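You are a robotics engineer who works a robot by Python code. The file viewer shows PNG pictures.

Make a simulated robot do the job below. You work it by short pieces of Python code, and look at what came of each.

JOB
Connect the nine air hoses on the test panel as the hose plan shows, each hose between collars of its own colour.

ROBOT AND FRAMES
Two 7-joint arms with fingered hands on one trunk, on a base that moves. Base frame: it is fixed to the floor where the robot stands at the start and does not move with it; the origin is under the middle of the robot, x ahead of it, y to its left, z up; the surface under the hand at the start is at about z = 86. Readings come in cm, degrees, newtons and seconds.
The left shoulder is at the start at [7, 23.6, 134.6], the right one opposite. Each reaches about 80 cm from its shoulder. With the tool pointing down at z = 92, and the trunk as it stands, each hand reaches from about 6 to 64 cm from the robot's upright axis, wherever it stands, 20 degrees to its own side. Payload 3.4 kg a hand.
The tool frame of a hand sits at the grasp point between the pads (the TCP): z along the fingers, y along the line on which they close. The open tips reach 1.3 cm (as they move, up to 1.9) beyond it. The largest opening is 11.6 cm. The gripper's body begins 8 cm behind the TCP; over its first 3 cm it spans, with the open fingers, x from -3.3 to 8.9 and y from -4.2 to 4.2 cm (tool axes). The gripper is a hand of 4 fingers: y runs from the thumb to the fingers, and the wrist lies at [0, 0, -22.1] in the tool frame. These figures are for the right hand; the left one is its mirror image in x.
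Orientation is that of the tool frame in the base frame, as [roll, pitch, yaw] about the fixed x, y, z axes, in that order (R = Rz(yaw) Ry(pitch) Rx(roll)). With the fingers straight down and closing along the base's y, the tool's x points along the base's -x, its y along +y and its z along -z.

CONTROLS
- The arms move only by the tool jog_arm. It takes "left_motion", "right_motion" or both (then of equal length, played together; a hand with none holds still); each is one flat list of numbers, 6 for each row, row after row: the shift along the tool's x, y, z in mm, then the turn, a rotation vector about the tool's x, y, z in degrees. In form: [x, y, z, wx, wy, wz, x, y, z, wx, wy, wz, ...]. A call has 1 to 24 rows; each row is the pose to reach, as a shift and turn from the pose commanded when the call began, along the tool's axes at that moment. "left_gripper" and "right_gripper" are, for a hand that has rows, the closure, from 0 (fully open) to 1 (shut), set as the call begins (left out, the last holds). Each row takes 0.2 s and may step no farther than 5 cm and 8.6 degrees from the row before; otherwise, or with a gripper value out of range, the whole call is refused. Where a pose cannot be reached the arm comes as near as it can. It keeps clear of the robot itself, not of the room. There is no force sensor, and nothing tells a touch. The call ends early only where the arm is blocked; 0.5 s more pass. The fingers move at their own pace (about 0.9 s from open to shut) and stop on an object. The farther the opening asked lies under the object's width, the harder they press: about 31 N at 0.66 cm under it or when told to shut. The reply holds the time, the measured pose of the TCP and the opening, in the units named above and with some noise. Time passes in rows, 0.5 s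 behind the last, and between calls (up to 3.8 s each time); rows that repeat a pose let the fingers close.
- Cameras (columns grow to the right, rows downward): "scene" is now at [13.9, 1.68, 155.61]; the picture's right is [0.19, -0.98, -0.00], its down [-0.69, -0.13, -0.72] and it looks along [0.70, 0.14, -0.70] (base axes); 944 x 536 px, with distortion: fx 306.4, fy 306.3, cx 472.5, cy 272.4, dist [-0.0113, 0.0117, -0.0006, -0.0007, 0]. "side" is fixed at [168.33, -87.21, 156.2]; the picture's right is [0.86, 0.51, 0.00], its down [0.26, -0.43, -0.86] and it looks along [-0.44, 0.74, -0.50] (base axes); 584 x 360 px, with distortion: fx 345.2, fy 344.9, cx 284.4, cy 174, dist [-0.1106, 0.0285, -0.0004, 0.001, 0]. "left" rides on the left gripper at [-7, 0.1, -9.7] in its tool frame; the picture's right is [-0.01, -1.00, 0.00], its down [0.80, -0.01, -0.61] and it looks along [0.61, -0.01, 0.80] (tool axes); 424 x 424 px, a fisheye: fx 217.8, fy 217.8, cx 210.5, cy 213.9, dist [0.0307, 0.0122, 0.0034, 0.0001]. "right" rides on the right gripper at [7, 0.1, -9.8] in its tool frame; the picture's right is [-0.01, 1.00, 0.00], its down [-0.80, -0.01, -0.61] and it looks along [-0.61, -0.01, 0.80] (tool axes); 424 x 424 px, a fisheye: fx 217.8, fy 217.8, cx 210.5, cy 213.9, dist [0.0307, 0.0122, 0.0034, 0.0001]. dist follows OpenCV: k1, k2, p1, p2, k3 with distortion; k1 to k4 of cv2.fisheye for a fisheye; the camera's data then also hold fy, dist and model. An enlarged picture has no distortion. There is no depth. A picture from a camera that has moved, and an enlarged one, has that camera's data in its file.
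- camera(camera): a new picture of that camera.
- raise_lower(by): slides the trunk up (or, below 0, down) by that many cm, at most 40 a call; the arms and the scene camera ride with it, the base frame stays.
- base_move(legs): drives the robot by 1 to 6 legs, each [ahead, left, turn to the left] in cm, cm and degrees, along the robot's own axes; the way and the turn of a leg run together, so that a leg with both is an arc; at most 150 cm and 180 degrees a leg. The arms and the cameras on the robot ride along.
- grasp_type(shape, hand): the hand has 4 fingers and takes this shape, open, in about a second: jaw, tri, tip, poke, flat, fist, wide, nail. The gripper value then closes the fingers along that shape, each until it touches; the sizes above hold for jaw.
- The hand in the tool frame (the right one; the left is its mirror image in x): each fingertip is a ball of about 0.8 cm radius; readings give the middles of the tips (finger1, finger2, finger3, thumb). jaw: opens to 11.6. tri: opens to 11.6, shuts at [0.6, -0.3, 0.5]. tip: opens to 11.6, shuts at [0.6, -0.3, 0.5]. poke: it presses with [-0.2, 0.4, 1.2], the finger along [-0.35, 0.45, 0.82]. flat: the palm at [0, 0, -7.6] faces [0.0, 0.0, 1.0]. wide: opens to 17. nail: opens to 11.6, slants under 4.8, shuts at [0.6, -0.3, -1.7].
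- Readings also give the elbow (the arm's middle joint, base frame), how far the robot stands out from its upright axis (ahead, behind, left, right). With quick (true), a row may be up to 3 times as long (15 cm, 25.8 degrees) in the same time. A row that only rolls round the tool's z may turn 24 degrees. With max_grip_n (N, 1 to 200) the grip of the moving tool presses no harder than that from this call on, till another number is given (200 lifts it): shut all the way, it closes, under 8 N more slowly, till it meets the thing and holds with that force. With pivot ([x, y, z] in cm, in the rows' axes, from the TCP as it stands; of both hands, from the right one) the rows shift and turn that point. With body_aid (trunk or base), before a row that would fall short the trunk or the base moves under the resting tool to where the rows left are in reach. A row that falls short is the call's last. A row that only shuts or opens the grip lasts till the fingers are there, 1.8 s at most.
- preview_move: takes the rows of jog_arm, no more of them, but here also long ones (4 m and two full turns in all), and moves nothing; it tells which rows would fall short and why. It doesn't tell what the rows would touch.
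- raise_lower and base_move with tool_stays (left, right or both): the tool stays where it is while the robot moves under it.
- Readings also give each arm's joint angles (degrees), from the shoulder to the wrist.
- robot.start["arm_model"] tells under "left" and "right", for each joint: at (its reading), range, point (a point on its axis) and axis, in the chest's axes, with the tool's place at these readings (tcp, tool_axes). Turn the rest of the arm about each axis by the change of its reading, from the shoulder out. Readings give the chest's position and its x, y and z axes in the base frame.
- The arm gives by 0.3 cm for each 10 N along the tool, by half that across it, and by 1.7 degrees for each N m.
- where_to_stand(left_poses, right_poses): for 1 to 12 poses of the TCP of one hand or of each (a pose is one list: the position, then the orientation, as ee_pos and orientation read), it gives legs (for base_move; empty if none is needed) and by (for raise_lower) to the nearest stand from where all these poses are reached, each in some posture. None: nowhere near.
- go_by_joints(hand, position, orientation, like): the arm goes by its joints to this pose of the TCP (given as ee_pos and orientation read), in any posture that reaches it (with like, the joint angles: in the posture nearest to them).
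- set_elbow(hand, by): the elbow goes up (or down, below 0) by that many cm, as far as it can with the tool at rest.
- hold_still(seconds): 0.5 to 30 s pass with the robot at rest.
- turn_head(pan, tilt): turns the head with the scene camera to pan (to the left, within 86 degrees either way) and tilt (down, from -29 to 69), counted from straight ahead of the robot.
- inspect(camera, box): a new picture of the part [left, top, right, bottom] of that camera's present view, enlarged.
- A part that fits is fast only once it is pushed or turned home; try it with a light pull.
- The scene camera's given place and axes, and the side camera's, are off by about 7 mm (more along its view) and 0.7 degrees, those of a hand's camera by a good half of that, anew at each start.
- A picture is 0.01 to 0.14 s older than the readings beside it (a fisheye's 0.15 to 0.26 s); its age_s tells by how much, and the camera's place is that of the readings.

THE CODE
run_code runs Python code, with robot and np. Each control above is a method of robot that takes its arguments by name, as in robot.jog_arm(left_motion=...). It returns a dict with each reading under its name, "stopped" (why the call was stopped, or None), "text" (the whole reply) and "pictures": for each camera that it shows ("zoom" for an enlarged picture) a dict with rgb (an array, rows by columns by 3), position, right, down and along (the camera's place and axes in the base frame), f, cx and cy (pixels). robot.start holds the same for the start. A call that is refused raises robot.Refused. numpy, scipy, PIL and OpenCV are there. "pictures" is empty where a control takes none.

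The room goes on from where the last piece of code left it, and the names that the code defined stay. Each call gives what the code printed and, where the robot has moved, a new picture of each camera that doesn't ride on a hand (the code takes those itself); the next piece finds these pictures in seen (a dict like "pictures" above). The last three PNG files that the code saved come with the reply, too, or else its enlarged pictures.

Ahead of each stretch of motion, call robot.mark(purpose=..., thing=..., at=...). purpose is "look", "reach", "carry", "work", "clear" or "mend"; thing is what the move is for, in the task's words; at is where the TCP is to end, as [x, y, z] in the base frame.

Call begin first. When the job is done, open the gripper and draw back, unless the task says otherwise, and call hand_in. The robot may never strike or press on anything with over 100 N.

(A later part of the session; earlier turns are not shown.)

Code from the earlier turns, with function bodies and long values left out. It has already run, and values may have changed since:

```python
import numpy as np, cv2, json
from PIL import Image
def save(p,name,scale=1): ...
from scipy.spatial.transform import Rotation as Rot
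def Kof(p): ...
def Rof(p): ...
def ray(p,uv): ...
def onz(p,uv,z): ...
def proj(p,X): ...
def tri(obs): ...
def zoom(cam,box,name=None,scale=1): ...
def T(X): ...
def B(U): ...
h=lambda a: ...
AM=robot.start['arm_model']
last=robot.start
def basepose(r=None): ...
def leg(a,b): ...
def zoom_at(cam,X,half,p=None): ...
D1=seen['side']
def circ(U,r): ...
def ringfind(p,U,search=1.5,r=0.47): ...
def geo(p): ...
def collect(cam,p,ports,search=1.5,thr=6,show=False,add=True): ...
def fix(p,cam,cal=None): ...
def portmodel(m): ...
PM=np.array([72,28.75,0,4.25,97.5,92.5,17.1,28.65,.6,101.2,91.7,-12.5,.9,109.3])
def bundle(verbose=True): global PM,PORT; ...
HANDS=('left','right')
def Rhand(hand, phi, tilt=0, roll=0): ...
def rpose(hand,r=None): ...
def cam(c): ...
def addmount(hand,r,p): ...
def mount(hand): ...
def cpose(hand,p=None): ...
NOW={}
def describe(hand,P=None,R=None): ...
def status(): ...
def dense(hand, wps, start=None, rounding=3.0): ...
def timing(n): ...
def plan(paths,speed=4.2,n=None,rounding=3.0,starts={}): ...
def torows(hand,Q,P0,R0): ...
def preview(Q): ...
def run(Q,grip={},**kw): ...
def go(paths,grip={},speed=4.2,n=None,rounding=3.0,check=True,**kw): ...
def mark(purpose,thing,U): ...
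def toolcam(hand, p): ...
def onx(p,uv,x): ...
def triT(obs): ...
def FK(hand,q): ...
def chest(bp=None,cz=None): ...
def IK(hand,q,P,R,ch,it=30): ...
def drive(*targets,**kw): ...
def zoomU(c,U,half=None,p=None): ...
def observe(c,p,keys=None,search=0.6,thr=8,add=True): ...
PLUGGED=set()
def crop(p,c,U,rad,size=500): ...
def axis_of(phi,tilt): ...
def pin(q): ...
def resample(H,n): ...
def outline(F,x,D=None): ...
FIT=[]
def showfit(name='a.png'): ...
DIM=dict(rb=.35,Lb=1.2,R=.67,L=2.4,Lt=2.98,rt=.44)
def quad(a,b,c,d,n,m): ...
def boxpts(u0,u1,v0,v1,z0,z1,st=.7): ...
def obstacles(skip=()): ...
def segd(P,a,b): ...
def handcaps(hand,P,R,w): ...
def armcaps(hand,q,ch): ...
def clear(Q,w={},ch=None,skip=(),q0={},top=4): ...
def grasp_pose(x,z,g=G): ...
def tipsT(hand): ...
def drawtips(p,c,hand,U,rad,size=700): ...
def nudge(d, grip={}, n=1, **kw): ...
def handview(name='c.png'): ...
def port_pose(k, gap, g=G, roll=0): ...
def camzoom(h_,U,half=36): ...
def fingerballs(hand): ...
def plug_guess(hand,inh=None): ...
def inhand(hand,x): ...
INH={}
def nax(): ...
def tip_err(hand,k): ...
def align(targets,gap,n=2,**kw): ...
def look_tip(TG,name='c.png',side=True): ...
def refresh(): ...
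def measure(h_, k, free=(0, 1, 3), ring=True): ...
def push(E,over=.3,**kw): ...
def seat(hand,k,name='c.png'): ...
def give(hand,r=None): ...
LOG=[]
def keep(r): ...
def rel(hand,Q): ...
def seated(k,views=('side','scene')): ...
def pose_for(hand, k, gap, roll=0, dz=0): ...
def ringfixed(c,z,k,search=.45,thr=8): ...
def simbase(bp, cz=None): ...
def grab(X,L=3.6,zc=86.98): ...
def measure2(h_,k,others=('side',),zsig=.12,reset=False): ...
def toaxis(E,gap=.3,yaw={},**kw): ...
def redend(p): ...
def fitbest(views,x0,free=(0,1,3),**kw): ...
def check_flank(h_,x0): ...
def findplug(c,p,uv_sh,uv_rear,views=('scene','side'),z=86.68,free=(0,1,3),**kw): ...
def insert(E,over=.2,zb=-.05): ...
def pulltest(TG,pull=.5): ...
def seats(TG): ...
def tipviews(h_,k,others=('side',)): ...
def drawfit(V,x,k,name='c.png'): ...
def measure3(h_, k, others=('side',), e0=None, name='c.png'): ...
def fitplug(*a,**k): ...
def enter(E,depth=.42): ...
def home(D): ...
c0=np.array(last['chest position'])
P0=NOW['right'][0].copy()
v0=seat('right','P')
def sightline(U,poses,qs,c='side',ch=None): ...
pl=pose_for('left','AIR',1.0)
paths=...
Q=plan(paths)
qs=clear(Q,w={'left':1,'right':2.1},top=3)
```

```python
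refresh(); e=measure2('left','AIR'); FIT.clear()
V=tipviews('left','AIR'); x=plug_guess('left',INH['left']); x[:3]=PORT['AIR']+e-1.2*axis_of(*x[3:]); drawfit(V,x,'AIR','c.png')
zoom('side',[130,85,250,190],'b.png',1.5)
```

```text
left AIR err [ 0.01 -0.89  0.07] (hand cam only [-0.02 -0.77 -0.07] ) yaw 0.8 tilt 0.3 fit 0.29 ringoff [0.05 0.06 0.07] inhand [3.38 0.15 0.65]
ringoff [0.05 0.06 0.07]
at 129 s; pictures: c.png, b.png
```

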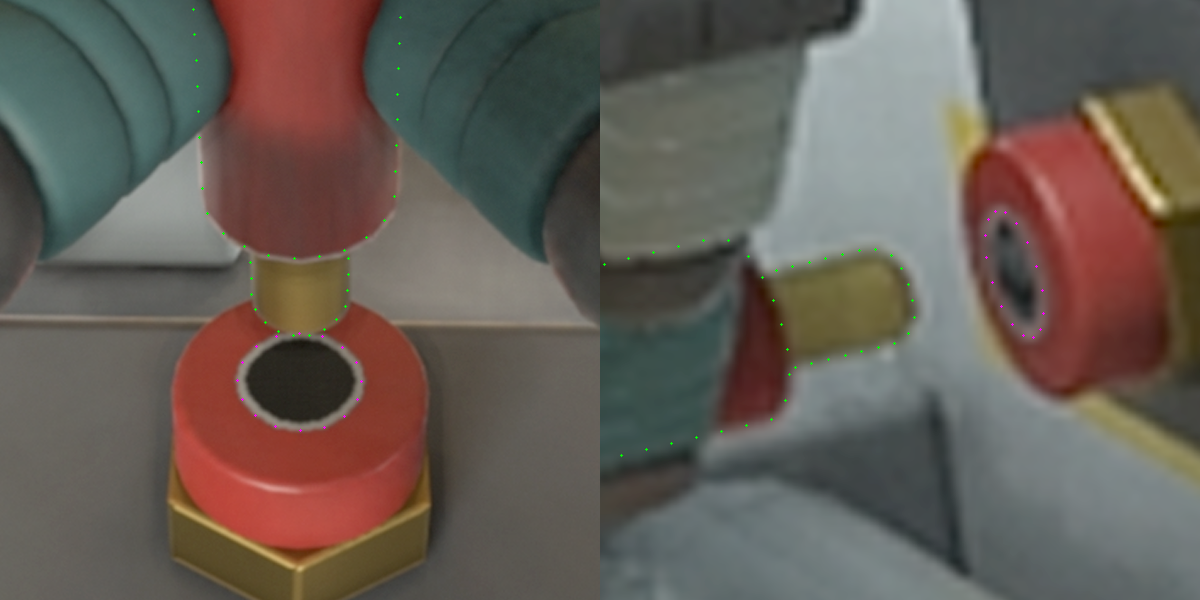

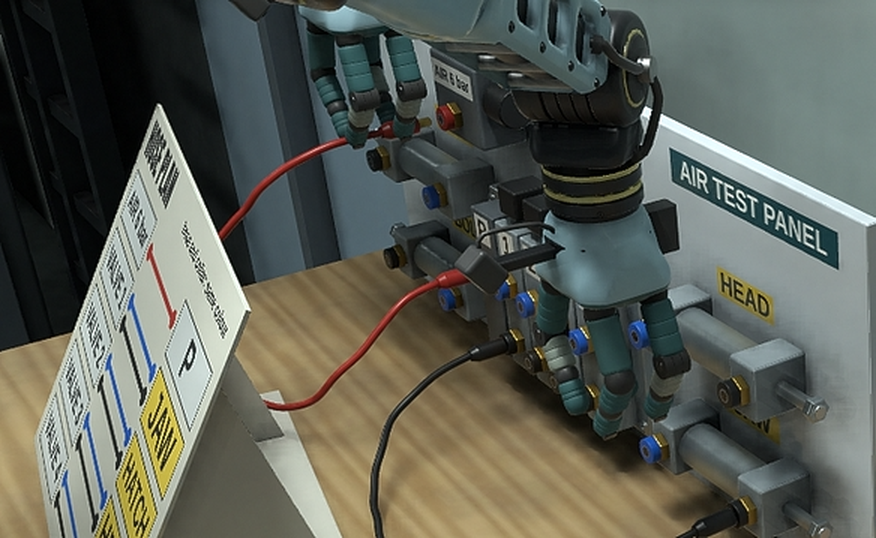

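```python
mark('work','red hose into AIR',pose_for('left','AIR',-1.1))
enter({'left':e+[0.03,0,.04]},depth=.55); seats({'left':'AIR'})
V=tipviews('left','AIR'); x[:3]=PORT['AIR']-.7*nax(); x[3:]=90.2,0; drawfit(V,x,'AIR','b.png')
```

```text
left moved [ 0.06  1.02 -0.1 ] asked [-0.04  1.44 -0.11] [[-1.9, 0.69, 0.17], [1.94, 1.14, 0.4], [1.93, -1.17, 0.42], [-1.95, -0.92, 0.35]]
ringoff [ 0.02 -0.04 -0.05]
at 130 s; pictures: scene, side, c.png, b.png
```

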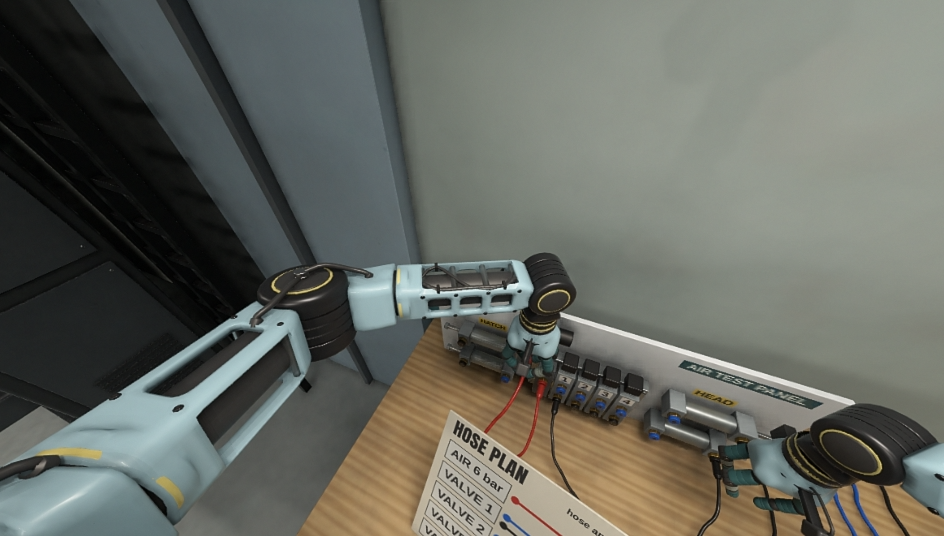

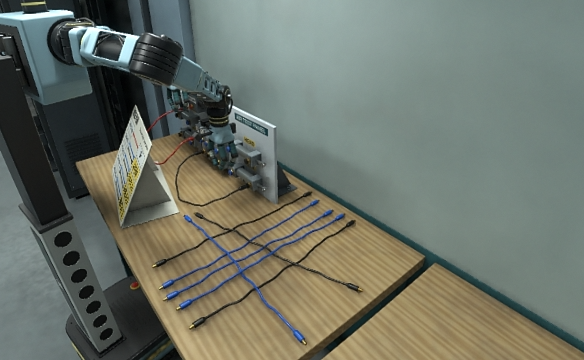

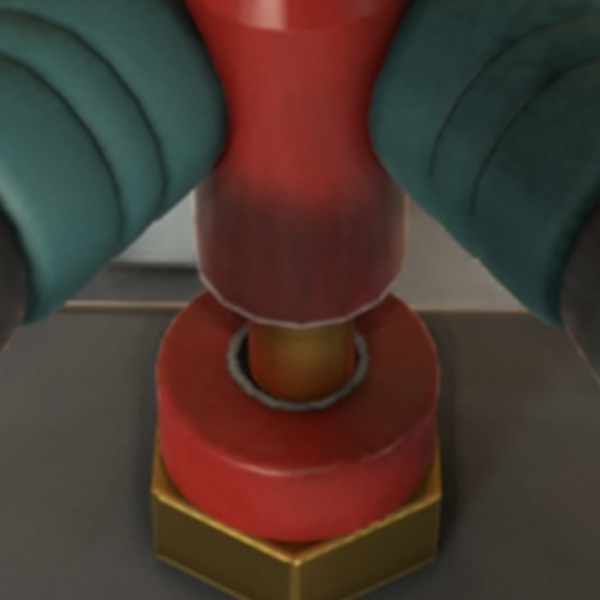

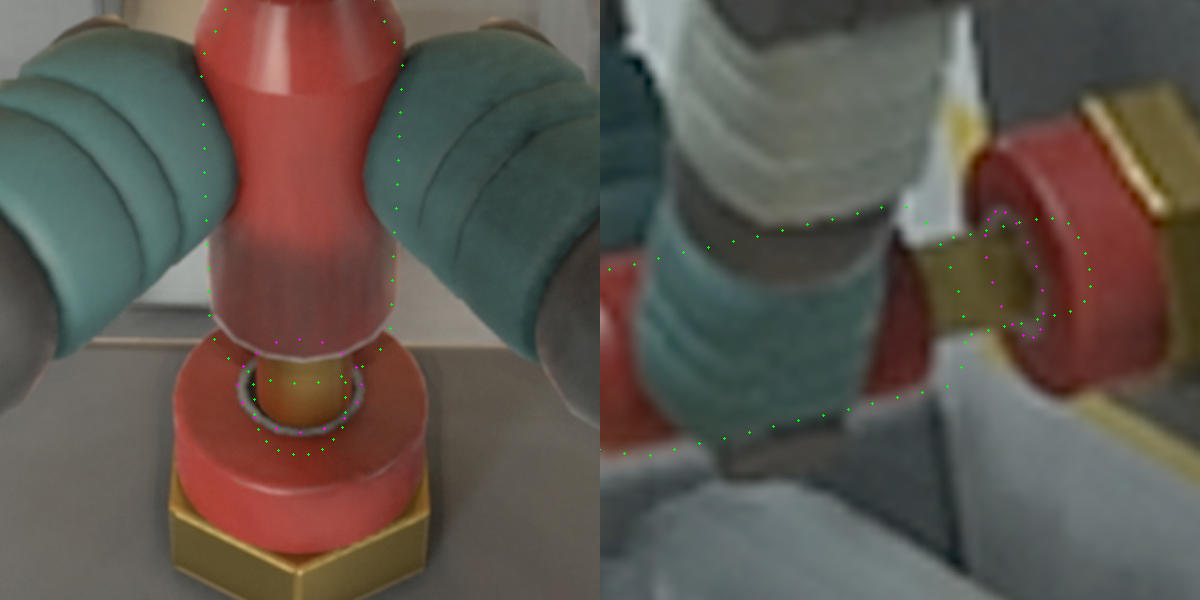

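```python
def gapfit(h_,k,g0,others=('side',),name='b.png'):
    # plug in the bore: fit the body only
    V=tipviews(h_,k,others); D=dict(DIM,Lb=.17,rb=.2); best=None
    for g in (g0-.2,g0,g0+.2):
        x0=np.r_[PORT[k]-g*nax(),90+PM[2],0]
        x,s=fitplug(V,x0,free=(0,1,2,3,4),sigmas=(.03,.018),rad=2.6,D=D,occl=fingerballs(h_),prior=(x0,np.array([.1,2,.08,4,4]))); FIT.pop()
        if best is None or s>best[1]: best=(x,s)
    x=best[0]; print(h_,k,'shoulder',x[:3]-PORT[k],'yaw %.1f tilt %.1f'%(x[3]-90-PM[2],x[4]),best[1]); drawfit(V,x,k,name); return x
refresh(); print(describe('left',*NOW['leftc']),T(last['left_ee_pos']),last['chest position'],LOG[-2]['chest position'])
x=gapfit('left','AIR',.85)
```

```text
[ 59.76  24.22 110.3   90.23  -0.32  -0.06] [ 59.99  24.1  110.33] [55.35, -42.69, 142.76] [55.32, -42.66, 142.76]
ringoff [ 0.02 -0.04 -0.05]
left AIR shoulder [-0.01 -0.29 -0.04] yaw -0.7 tilt 1.6 0.1
at 130 s; pictures: b.png
```

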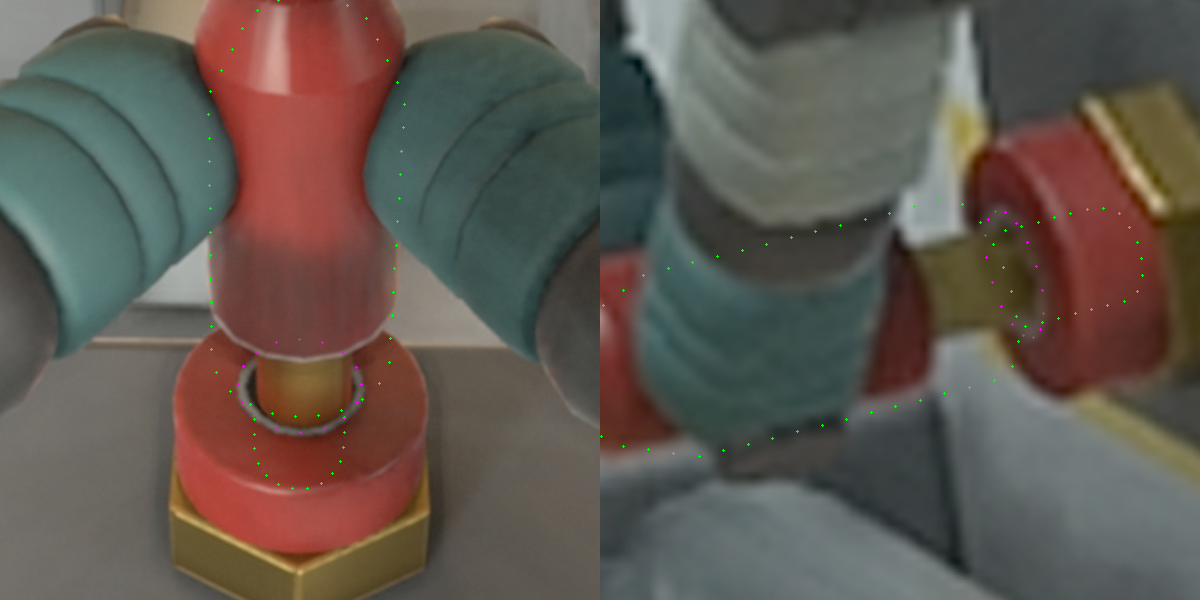

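```python
def homeT(D):
    P0={h_:NOW[h_][0].copy() for h_ in D}; c0=T(last['chest position'])
    nudge({h_:[np.array(v)*f for f in (.3,.6,.85,1)] for h_,v in D.items()})
    for h_ in D: print(h_,'moved',NOW[h_][0]-P0[h_],'asked',D[h_],last[h_+'_fingertips'],last[h_+'_width'])
    print('chest',T(last['chest position'])-c0)
homeT({'left':[.02,1.15,0]}); seats({'left':'AIR'})
```

```text
left moved [ 0.02  0.99 -0.03] asked [0.02, 1.15, 0] [[-1.9, 0.69, 0.17], [1.94, 1.14, 0.4], [1.93, -1.17, 0.42], [-1.95, -0.92, 0.35]] 1.1
chest [-0.01 -0.28 -0.08]
at 131 s; pictures: scene, side, c.png
```

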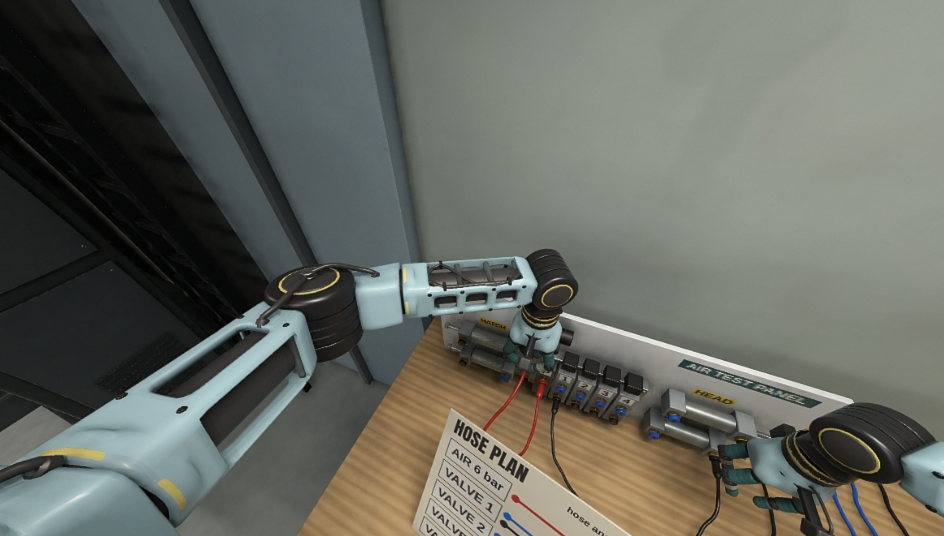

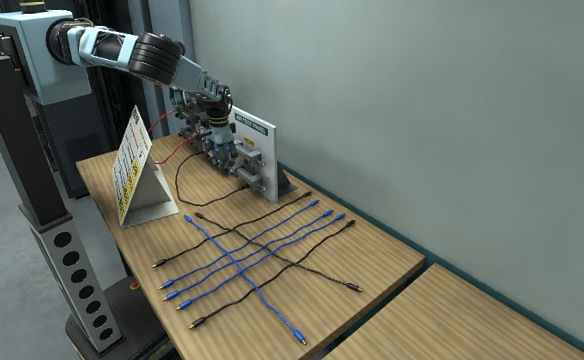

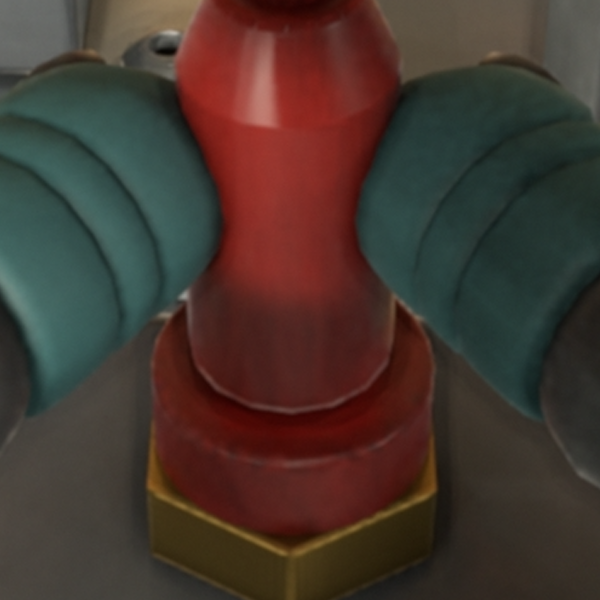

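```python
def pulltest(TG,pull=.62,pre=.08):
    V0={h_:seat(h_,k) for h_,k in TG.items()}; P0={h_:NOW[h_][0].copy() for h_ in TG}; c0=T(last['chest position'])
    nudge({h_:[nax()*pre,-nax()*pull*.5,-nax()*pull] for h_ in TG})
    for h_ in TG: print(h_,'moved under pull',NOW[h_][0]-P0[h_],last[h_+'_fingertips'])
    print('chest',T(last['chest position'])-c0)
    Image.fromarray(np.vstack([np.hstack([V0[h_]['rgb'],seat(h_,k)['rgb']]) for h_,k in TG.items()])).save('c.png')
pulltest({'left':'AIR'})
```

```text
left moved under pull [-0.19 -0.08 -0.01] [[-1.9, 0.69, 0.17], [1.94, 1.14, 0.4], [1.93, -1.17, 0.42], [-1.95, -0.92, 0.35]]
chest [-0.04  0.56  0.12]
at 132 s; pictures: scene, side, c.png
```

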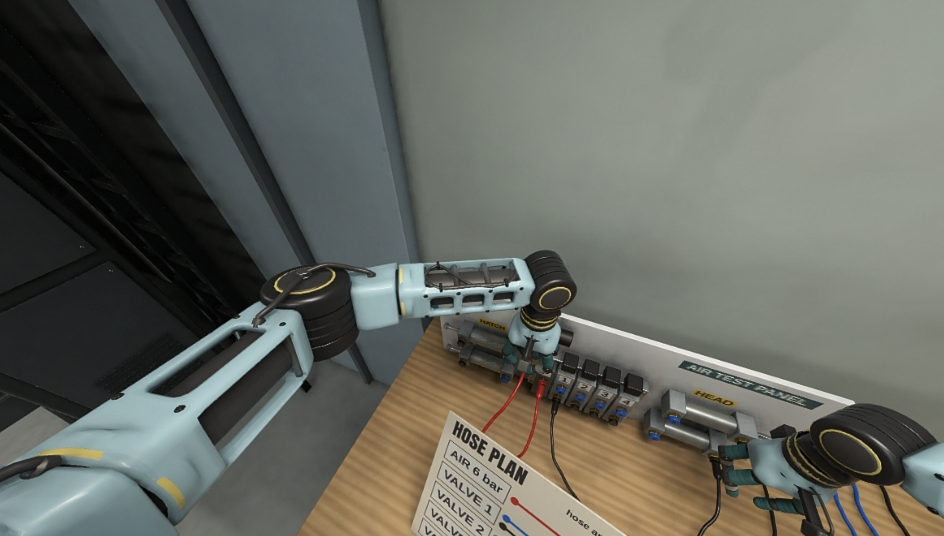

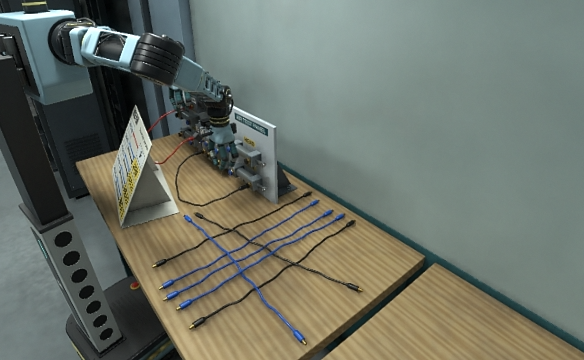

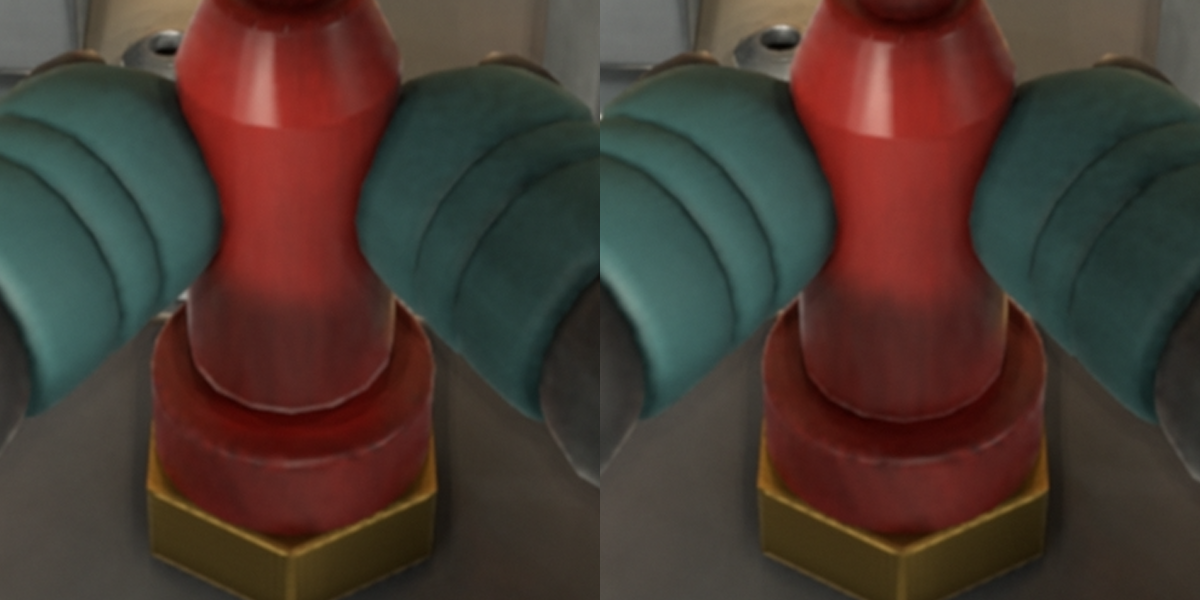

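```python
PLUGGED.add('AIR')
mark('clear','red hose at AIR',(62,16,119))
nudge({'left':[[0,.3,0]]},grip={'left':.77})
paths={'left':[(60,24,116,90),(62,14,120,110)]}
Q=plan(paths); clear(Q,w={'left':2.7}); go(paths); status()
zoom('side',[110,90,260,220],'b.png',2); zoom('scene',[400,310,640,500],'a.png')
```

```text
left/tip/AIR 1.2@0; left/link/airbox 2.5@0; left/tip/airbox 2.5@0; left/link/AIR 5.3@0; left/tip/sign 6.9@5; left/link/sign 9.1@4; both// 25.2@5 | n 6
{"left joints allow a turn about the tool's z of": [180.0, -160.0]}
left [ 62.11  14.04 119.99 110.03  -0.02  -0.06] w 2.72 elb [ 32.79   5.95 138.13] q [79.2, 13.2, -81.3, 107.2, 81.6, -98.8, 10.4]
right [ 98.93  21.34 102.94  90.02   0.02   0.07] w 2.12 elb [113.61  -0.37 140.82] q [86.8, 87.1, -119.6, 112.4, 75.9, -59.8, -48.7]
base [ 66.63 -21.69 102.1 ] chest z 142.6 t 134.8
at 135 s; pictures: scene, side, b.png, a.png
```

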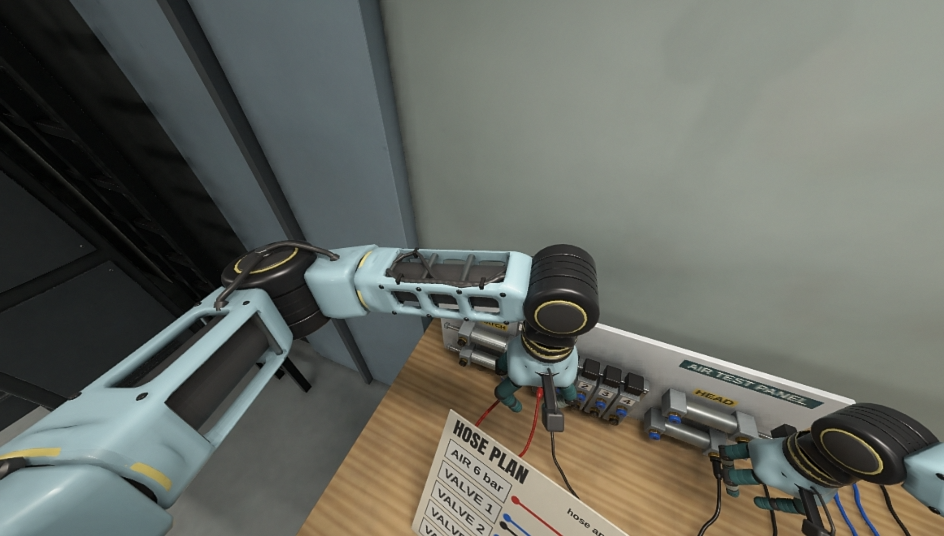

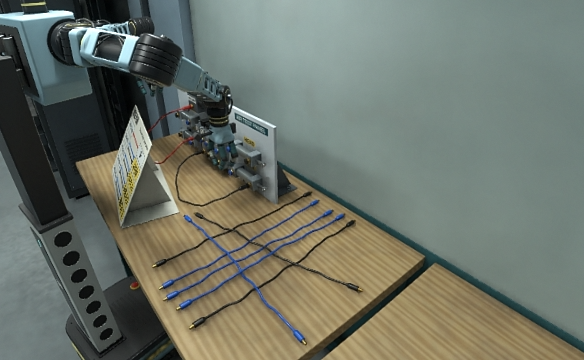

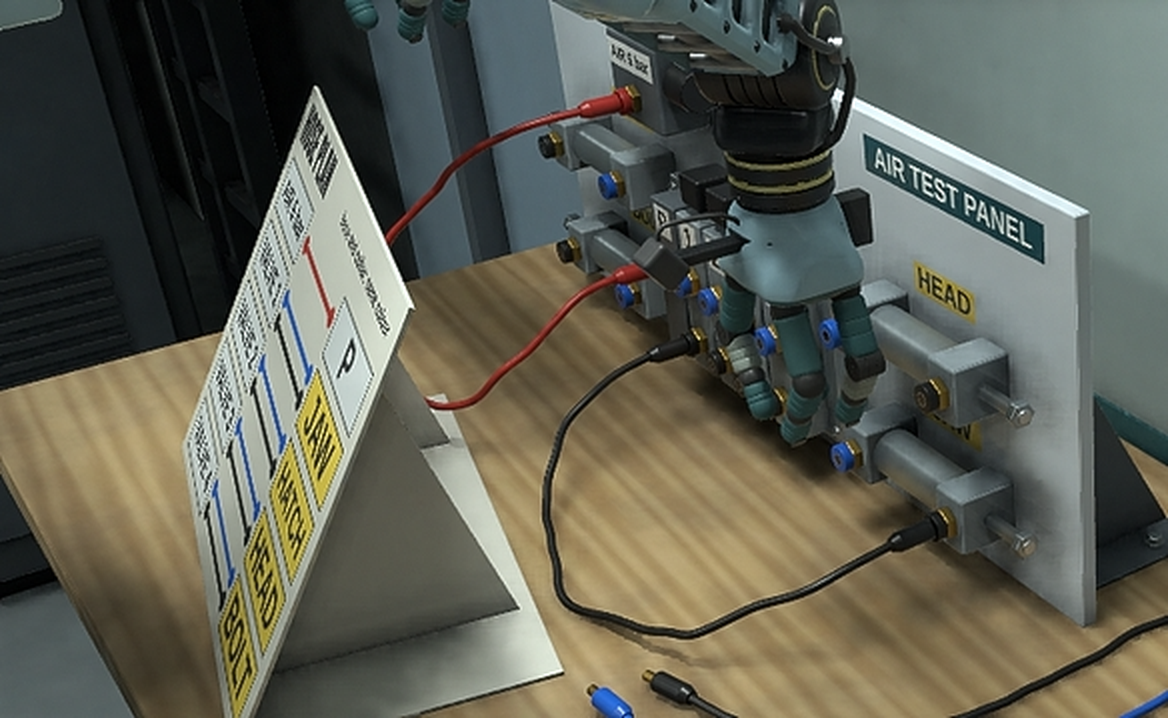

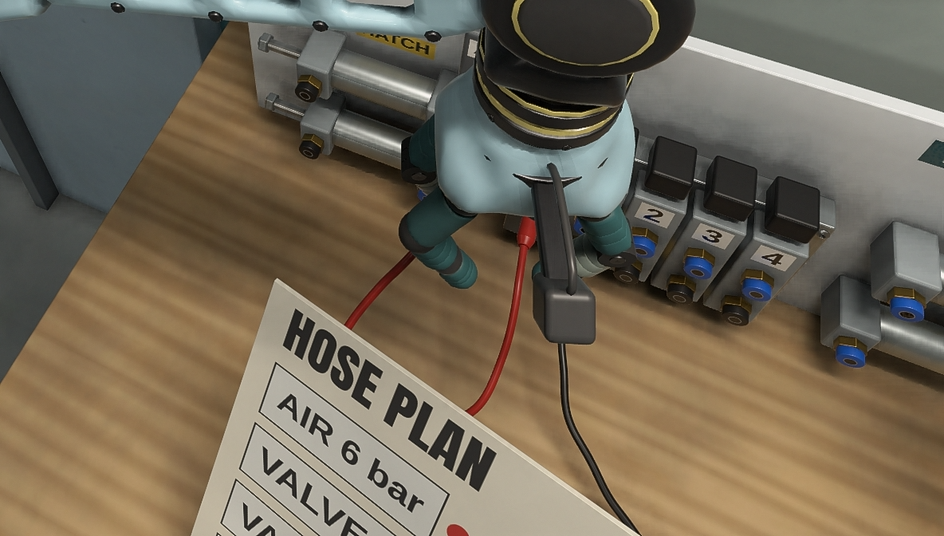

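```python
refresh(); status()
p=cam('scene'); save(p,'scene.png',1.7)
q=cam('side'); save(q,'side.png',2.5)
```

```text
left [ 62.11  14.04 119.99 110.03  -0.02  -0.06] w 2.72 elb [ 32.79   5.95 138.13] q [79.2, 13.2, -81.3, 107.2, 81.6, -98.8, 10.4]
right [ 98.93  21.34 102.94  90.02   0.02   0.07] w 2.12 elb [113.61  -0.37 140.82] q [86.8, 87.1, -119.6, 112.4, 75.9, -59.8, -48.7]
base [ 66.63 -21.69 102.1 ] chest z 142.6 t 134.8
at 135 s; pictures: scene.png, side.png
```

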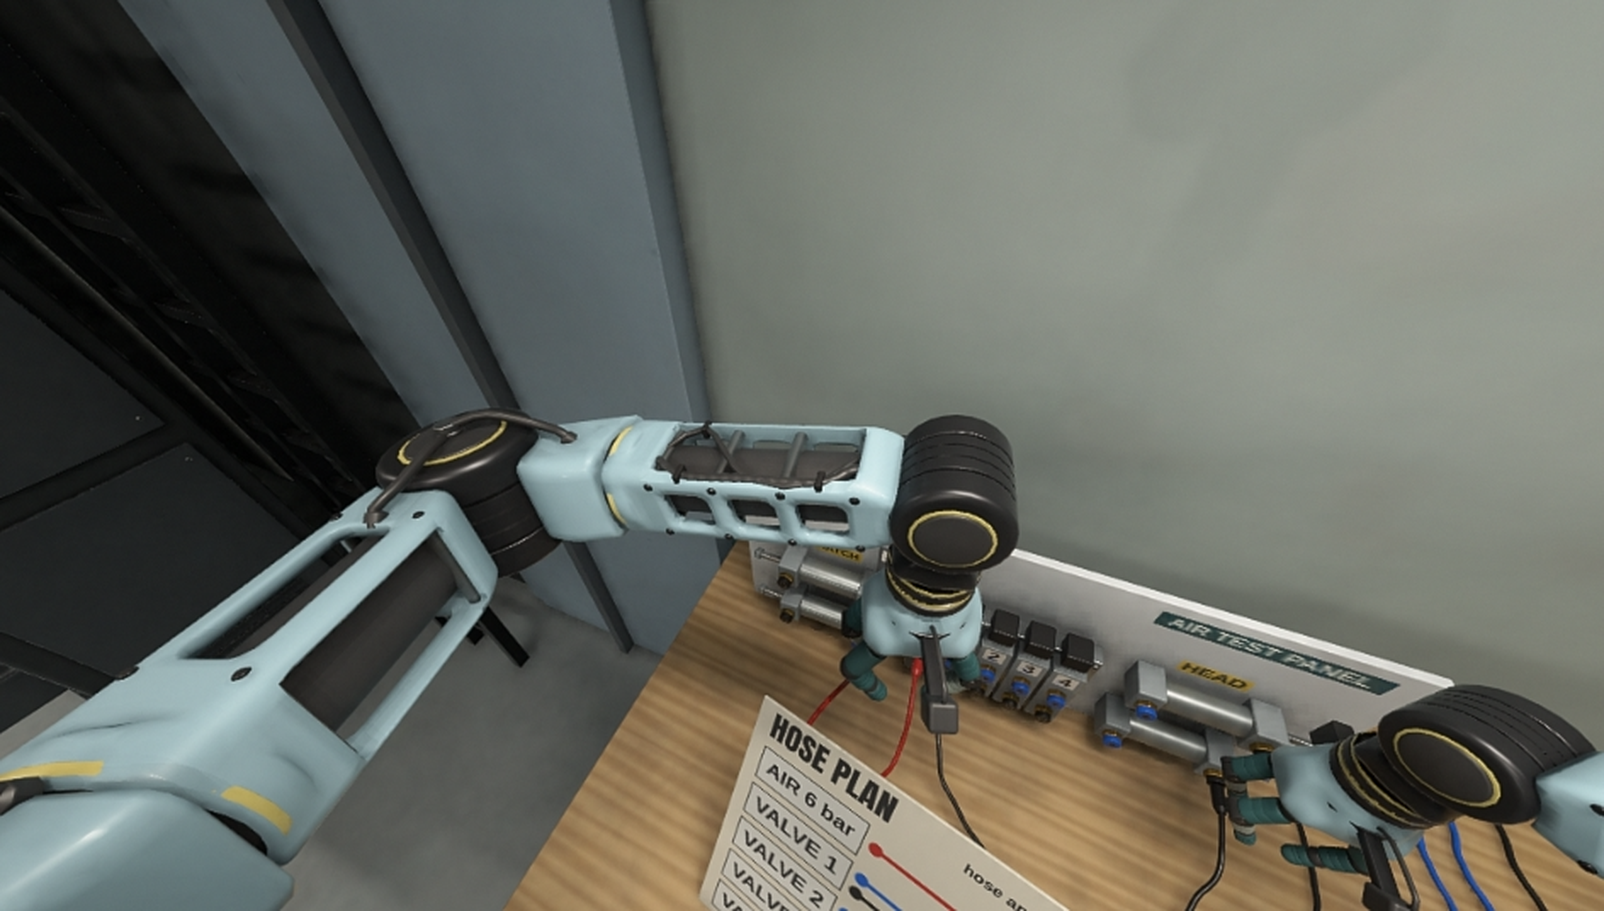

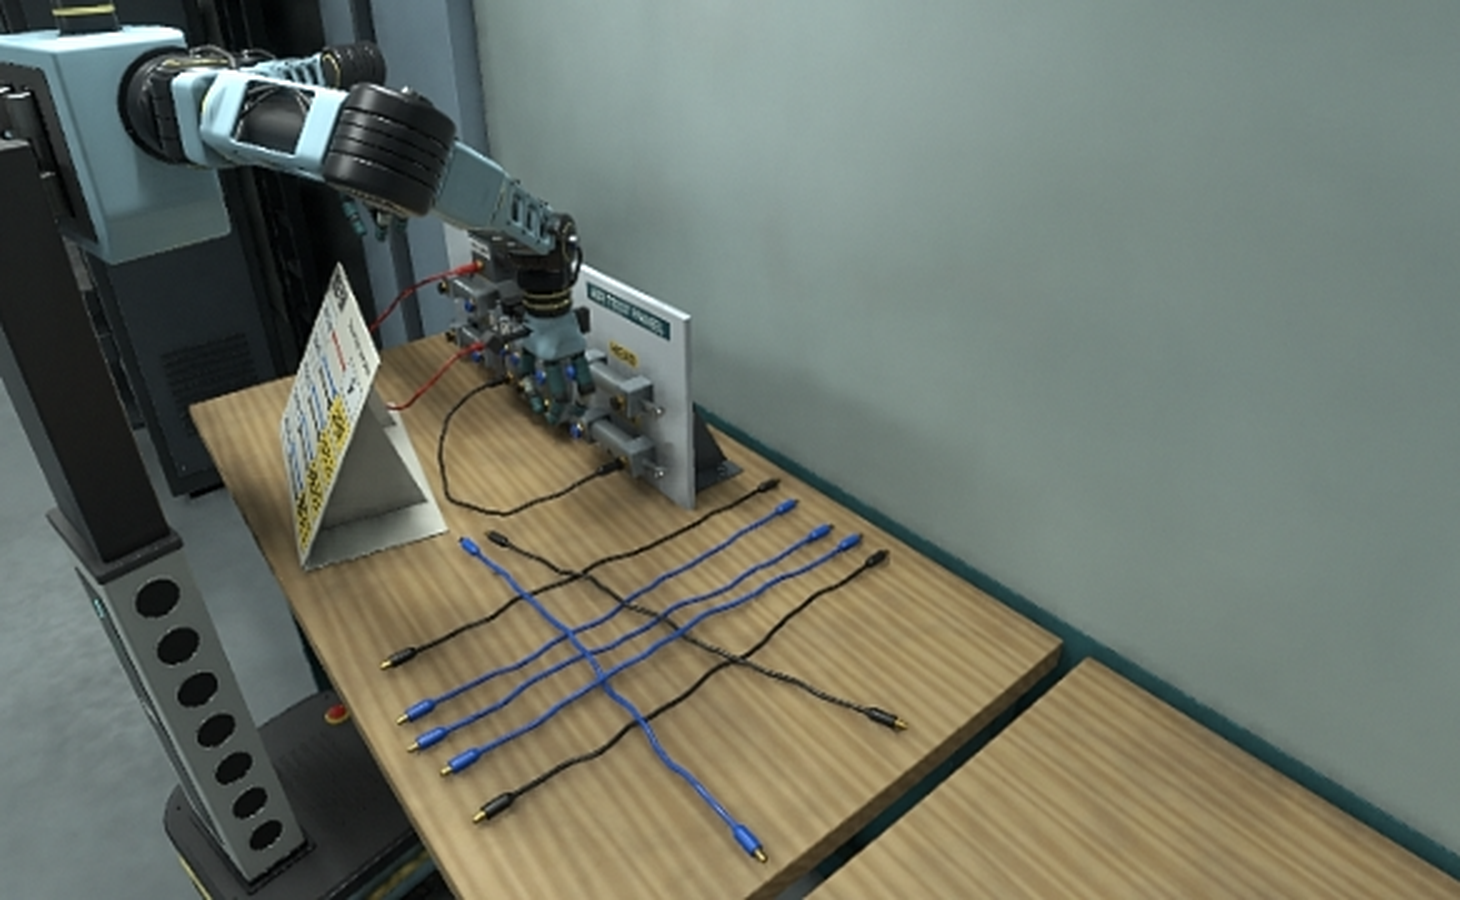

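```python
q=cam('side')
xk1=findplug('side',q,(391/2.5,662/2.5),(416/2.5,651/2.5),views=('side',))
showfit('a.png')
def ride(bp,cz=None):
    c0,R0=chest(); c1,R1=chest(np.array(bp,float),cz); st={}
    for h_ in HANDS:
        P,R=NOW[h_]; st[h_]=(c1+R1@R0.T@(P-c0),R1@R0.T@R)
    return {h_:describe(h_,*v) for h_,v in st.items()},(c1,R1)
print(ride((88,-31,35))[0])
# pile tracing in side picture
qf=fix(q,'side')
for nm,uv in dict(k1far=(779,481),bxk1=(528,592),kxk1=(583,573),bxL=(460,538),kxL=(487,533),b1n=(398,721),k2n=(473,820),k2far=(888,553),kxk2=(738,658),bxk2=(643,722)).items():
    print(nm,T(onz(qf,[np.array(uv)/2.5],86.6)))
```

```text
[112.44 -10.01  86.68 271.35   0.  ] 0.55
{'left': array([119.16, -12.93, 119.99,  42.93,  -0.02,  -0.06]), 'right': array([140.21, -44.02, 102.94,  22.92,   0.02,   0.07])}
k1far [112.32  48.86  86.6 ]
bxk1 [111.26   8.15  86.6 ]
kxk1 [112.34  15.4   86.6 ]
bxL [95.79  6.25 86.6 ]
kxL [97.04  9.64 86.6 ]
b1n [121.02 -12.59  86.6 ]
k2n [136.63 -11.63  86.6 ]
k2far [133.8  48.3  86.6]
kxk2 [135.85  21.02  86.6 ]
bxk2 [136.73   7.5   86.6 ]
at 135 s; pictures: a.png
```

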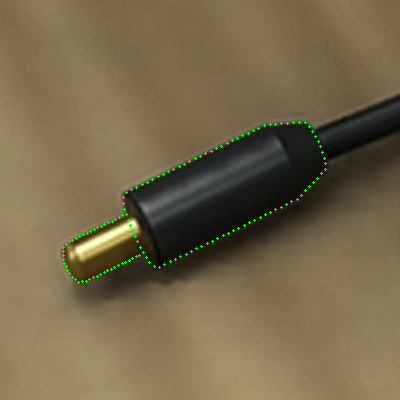

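```python
def margins(qs):
    out={}
    for h_,q in qs.items():
        rg=np.array(AM[h_]['range']); m=np.minimum(q-rg[:,0],rg[:,1]-q); out[h_]=(np.round(q).astype(int).tolist(),'min %d@j%d'%(m.min(),m.argmin()+1))
    return out
def elbows(qs,ch): return {h_:np.round(FK(h_,q)[2][3]@ch[1].T+ch[0]) for h_,q in qs.items()}
def simseq(steps,bp=None,cz=None,st=None,qs=None,w={}):
    # steps: list of path dicts, or ('ride',bp[,cz])
    qs=qs or {h_:np.array(last[h_+'_joint angles']) for h_ in HANDS}
    ch=chest(); st=st or {h_:describe(h_) for h_ in HANDS}
    for s in steps:
        if isinstance(s,tuple):
            c1=chest(np.array(s[1],float),s[2] if len(s)>2 else ch[0][2])
            if s[0]=='ride':
                st={h_:describe(h_,c1[0]+c1[1]@ch[1].T@(x[:3]-ch[0]),c1[1]@ch[1].T@Rhand(h_,*x[3:])) for h_,x in st.items()}
            else:
                a0=np.degrees(np.arctan2(ch[1][1,0],ch[1][0,0])); a1=s[1][2]
                for t in np.linspace(0,1,8)[1:]:
                    cc=(ch[0]*(1-t)+c1[0]*t,Rot.from_euler('z',a0+t*((a1-a0+180)%360-180),degrees=True).as_matrix())
                    for h_ in HANDS:
                        qs[h_],e=IK(h_,qs[h_],st[h_][:3],Rhand(h_,*st[h_][3:]),cc)
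                        if e>.2: print('  IK',h_,e)
            ch=c1; print(s,{h_:np.round(x,1) for h_,x in st.items()}); continue
        Q=plan(s,starts=st); qs=clear(Q,w,ch,q0=qs,top=2)
        for h_ in Q: st[h_]=Q[h_][-1].copy()
        print('   ',margins(qs),elbows(qs,ch))
    return st,qs,ch
g=grasp_pose(xk1,87.5,1.7); print(g)
for bp in [(86,-30,25),(88,-31,35)]:
    simseq([('ride',bp),{'right':[(122,-22,101,320),np.r_[g[:2],94,g[3]],g],'left':[(106,4,116,75)]},
        {'right':[(112.6,-8,89.5,272),(116,-28,93,280),(124,-46,99,292)],'left':[(110,2,102,90)]},{'left':[(111.5,1,87,90)]}])
```

```text
[112.36  -6.41  87.5  271.35]
('ride', (86, -30, 25)) {'left': array([119.8, -17.6, 120. ,  32.9,  -0. ,  -0.1]), 'right': array([135.2, -51.9, 102.9,  12.9,   0. ,   0.1])}
both// 0.3@14; left/link/sign 9.6@17; left/tip/sign 9.8@17; left/palm/sign 15.3@17 | n 18
    {'left': ([69, 72, -78, 138, 79, -89, 25], 'min 5@j4'), 'right': ([49, -13, -107, 52, 59, -63, 101], 'min 10@j2')} {'left': array([ 81.,  22., 139.]), 'right': array([116., -33., 125.])}
both// 5.0@0; left/link/sign 9.0@3; left/tip/sign 9.2@3; left/palm/sign 12.9@6 | n 13
    {'left': ([56, 56, -88, 119, 60, -76, 42], 'min 24@j4'), 'right': ([79, 80, -127, 128, 55, -56, 62], 'min 16@j4')} {'left': array([ 87.,  20., 133.]), 'right': array([119., -70., 140.])}
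left/fore/sign 7.7@5; left/elbow/sign 11.8@5; left/link/sign 13.0@0; left/tip/sign 13.2@0; both// 32.0@2 | n 6
    {'left': ([45, 39, -94, 90, 51, -59, 38], 'min 52@j3'), 'right': ([79, 80, -127, 128, 55, -56, 62], 'min 16@j4')} {'left': array([ 90.,  15., 126.]), 'right': array([119., -70., 140.])}
('ride', (88, -31, 35)) {'left': array([119.2, -12.9, 120. ,  42.9,  -0. ,  -0.1]), 'right': array([140.2, -44. , 102.9,  22.9,   0. ,   0.1])}
both// 1.0@15; left/link/sign 9.6@18; left/tip/sign 9.8@18; left/palm/sign 15.3@18 | n 19
    {'left': ([70, 60, -79, 132, 79, -92, 20], 'min 12@j4'), 'right': ([50, -3, -105, 63, 56, -64, 113], 'min 20@j2')} {'left': array([ 80.,  19., 138.]), 'right': array([121., -31., 125.])}
both// 5.0@0; left/link/sign 9.0@3; left/tip/sign 9.2@3; left/palm/sign 12.9@6 | n 13
    {'left': ([58, 46, -89, 113, 60, -79, 35], 'min 30@j4'), 'right': ([73, 95, -129, 135, 45, -53, 69], 'min 8@j4')} {'left': array([ 84.,  17., 131.]), 'right': array([122., -69., 141.])}
left/fore/sign 5.9@5; left/elbow/sign 9.1@5; left/upper/sign 10.6@5; left/link/sign 13.0@0; both// 32.0@2 | n 6
    {'left': ([46, 31, -95, 84, 52, -61, 30], 'min 51@j3'), 'right': ([73, 95, -129, 135, 45, -53, 69], 'min 8@j4')} {'left': array([ 88.,  12., 125.]), 'right': array([122., -69., 141.])}
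at 135 s; pictures: none, as the robot has not moved
```

```python
g=grasp_pose(xk1,87.5,1.7)
mark('reach','black hose for valve 4 to BOLT',g)
r=drive((87,-30.5,28)); print(r['stopped']); status()
P={'right':[(123,-22,101,320),np.r_[g[:2]+[.5,-1],93,g[3]+4],np.r_[g[:2],89.5,g[3]]],'left':[(108,15,113,70)]}
Q=plan(P); clear(Q); print(preview(Q))
```

```text
None
left [119.75 -15.35 119.98  37.66  -0.18   0.13] w 2.72 elb [102.94   9.98 137.97] q [79.2, 13.1, -81.4, 107.0, 81.7, -98.9, 10.4]
right [137.87 -48.09 102.82  17.7    0.01   0.15] w 2.12 elb [121.66 -68.82 140.87] q [86.8, 87.2, -119.6, 112.4, 75.9, -59.8, -48.8]
base [ 86.87 -30.4   29.7 ] chest z 142.65 t 138.7
both// 11.2@14; left/link/sign 14.6@12; left/tip/caps 14.8@16; left/tip/sign 14.8@12; right/link/sign 16.5@16; right/tip/sign 16.7@16 | n 17
every row is in reach
left fingertips at the last pose, as now bent (base frame): [[107.1, -25.6, 112.5], [109.4, -22.6, 112.5], [106.2, -19.9, 112.4], [103.7, -22.8, 112.5]]
right fingertips at the last pose, as now bent (base frame): [[105.8, -43.3, 89.1], [104.6, -46.9, 89.0], [101.0, -45.7, 89.0], [102.3, -42.2, 89.0]]
at 139 s; pictures: scene, side
```

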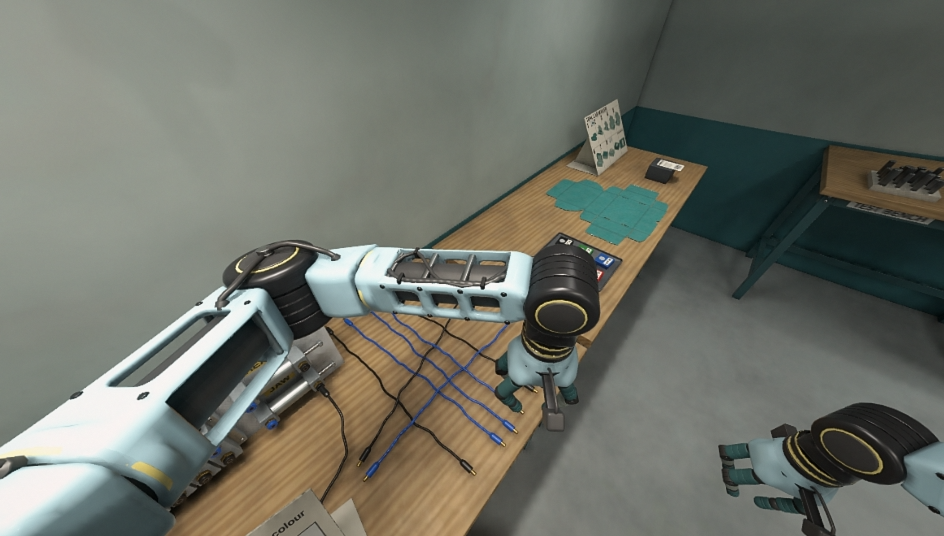

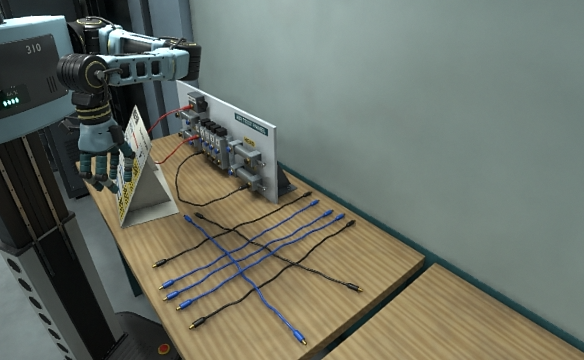

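```python
x,s=fitbest([(v,zoomU(v,xk1[:3])) for v in ('scene','side')],xk1); print(x,s); showfit('a.png')
xs,s=fitbest([(v,zoomU(v,xk1[:3])) for v in ('scene',)],xk1); print(xs,s)
assert np.linalg.norm(xs[:2]-xk1[:2])<.8
xk1=np.r_[(xs[:4]+xk1[:4])/2,0]
g=grasp_pose(xk1,87.5,1.7)
P={'right':[(123,-22,101,320),np.r_[g[:2]+[.3,-.5],92.5,g[3]+2],g],'left':[(108,15,113,70)]}
r=go(P,grip={'right':.77,'left':.77}); print(r['stopped']); status()
```

```text
[112.47 -10.    86.68 272.18   0.  ] 0.38
[112.24 -10.03  86.68 271.36   0.  ] 0.59
{"left joints allow a turn about the tool's z of": [170.0, -170.0], "right joints allow a turn about the tool's z of": [80.0, -280.0]}
None
left [107.88  15.07 112.96  70.08   0.03  -0.18] w 2.72 elb [ 77.82  20.65 138.72] q [66.4, 72.2, -77.6, 119.3, 78.7, -84.4, -2.8]
right [112.33  -6.59  87.55 271.52   0.16  -0.06] w 2.7 elb [119.22 -32.51 124.22] q [48.9, -5.8, -105.4, 61.6, 55.4, -64.5, 109.4]
base [ 86.88 -30.4   29.7 ] chest z 142.57 t 143.6
at 144 s; pictures: scene, side, a.png
```

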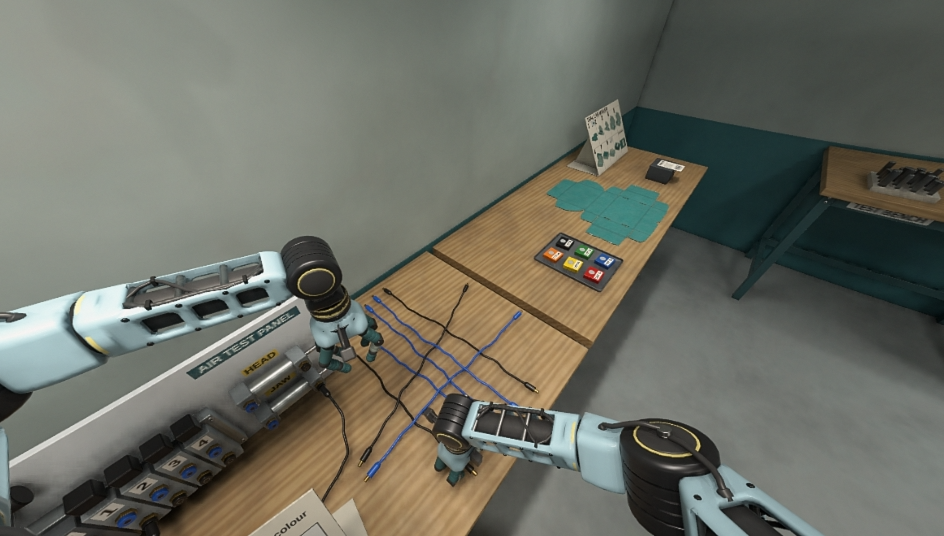

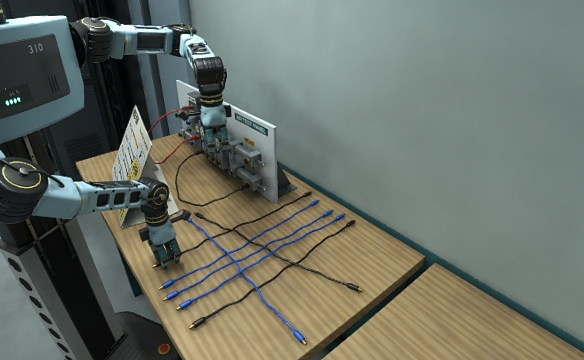

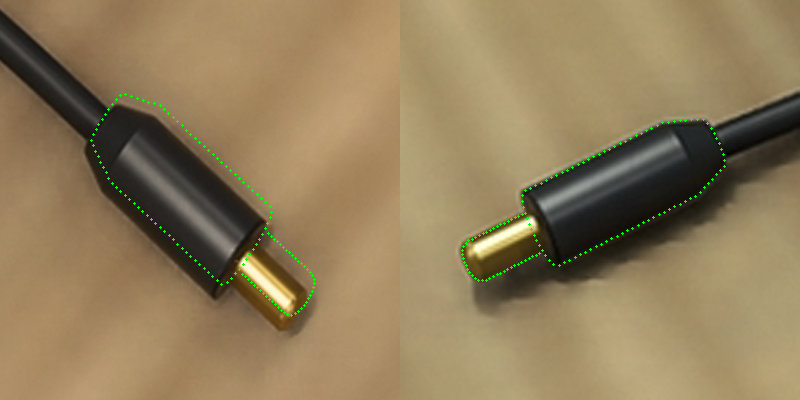

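```python
refresh(); xr=check_flank('right',xk1); showfit('a.png')
```

```text
right plug [112.28 -10.25  86.68 271.18   0.  ] 0.51 in hand [-3.63 -0.17  0.95] yaw -0.3
at 144 s; pictures: a.png
```

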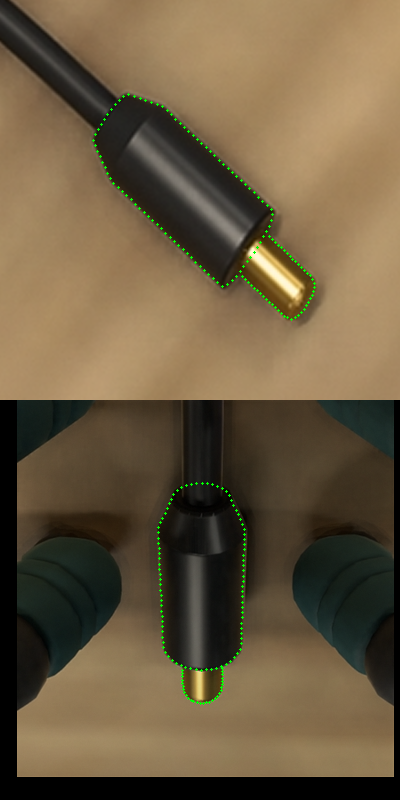

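```python
grab({'right':xr}); status()
mark('work','black hose: draw it out from under the crossing hoses',(123,-46,98))
P={'right':[(112.3,-7.2,89,271.5),(112.5,-12,90,272),(116,-28,93,280),(123,-46,98,292)],'left':[(109,8,104,80)]}
Q=plan(P,3.6); clear(Q)
r=go(P,grip={'right':1},speed=3.6,max_grip_n=20); print(r['stopped']); status()
save(cam('side'),'side.png',2.5)
```

```text
right [112.17  -6.5   87.2  271.16   0.49   0.41] [[1.88, 0.66, 0.26], [-1.88, 1.28, 0.24], [-1.95, -1.09, 0.38], [1.77, -1.04, 0.32]]
left [107.88  15.06 112.99  70.12  -0.03  -0.15] w 2.72 elb [ 78.21  20.83 138.52] q [66.4, 72.1, -77.6, 119.1, 78.7, -84.4, -3.0]
right [112.17  -6.5   87.2  271.16   0.49   0.41] w 1.2 elb [119.24 -32.31 124.04] q [48.4, -6.6, -105.5, 60.4, 55.0, -64.7, 109.8]
base [ 86.88 -30.4   29.7 ] chest z 142.58 t 144.7
left/link/sign 12.7@10; left/tip/sign 12.9@10; both// 12.9@0; left/palm/sign 13.4@13; left/cam/sign 14.3@9; left/flange/sign 15.6@13 | n 14
{"left joints allow a turn about the tool's z of": [190.0, -160.0], "right joints allow a turn about the tool's z of": [100.0, -240.0]}
None
left [108.96   7.99 103.93  80.04  -0.01   0.07] w 2.72 elb [ 82.27  20.27 134.9 ] q [59.3, 60.7, -87.2, 117.7, 65.0, -76.1, 20.0]
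right [122.82 -46.14  97.49 291.95  -0.7   -0.13] w 1.09 elb [120.74 -69.37 139.66] q [66.6, 87.2, -122.5, 131.4, 45.3, -51.9, 68.3]
base [ 86.88 -30.4   29.7 ] chest z 142.76 t 149.1
at 149 s; pictures: scene, side, side.png
```

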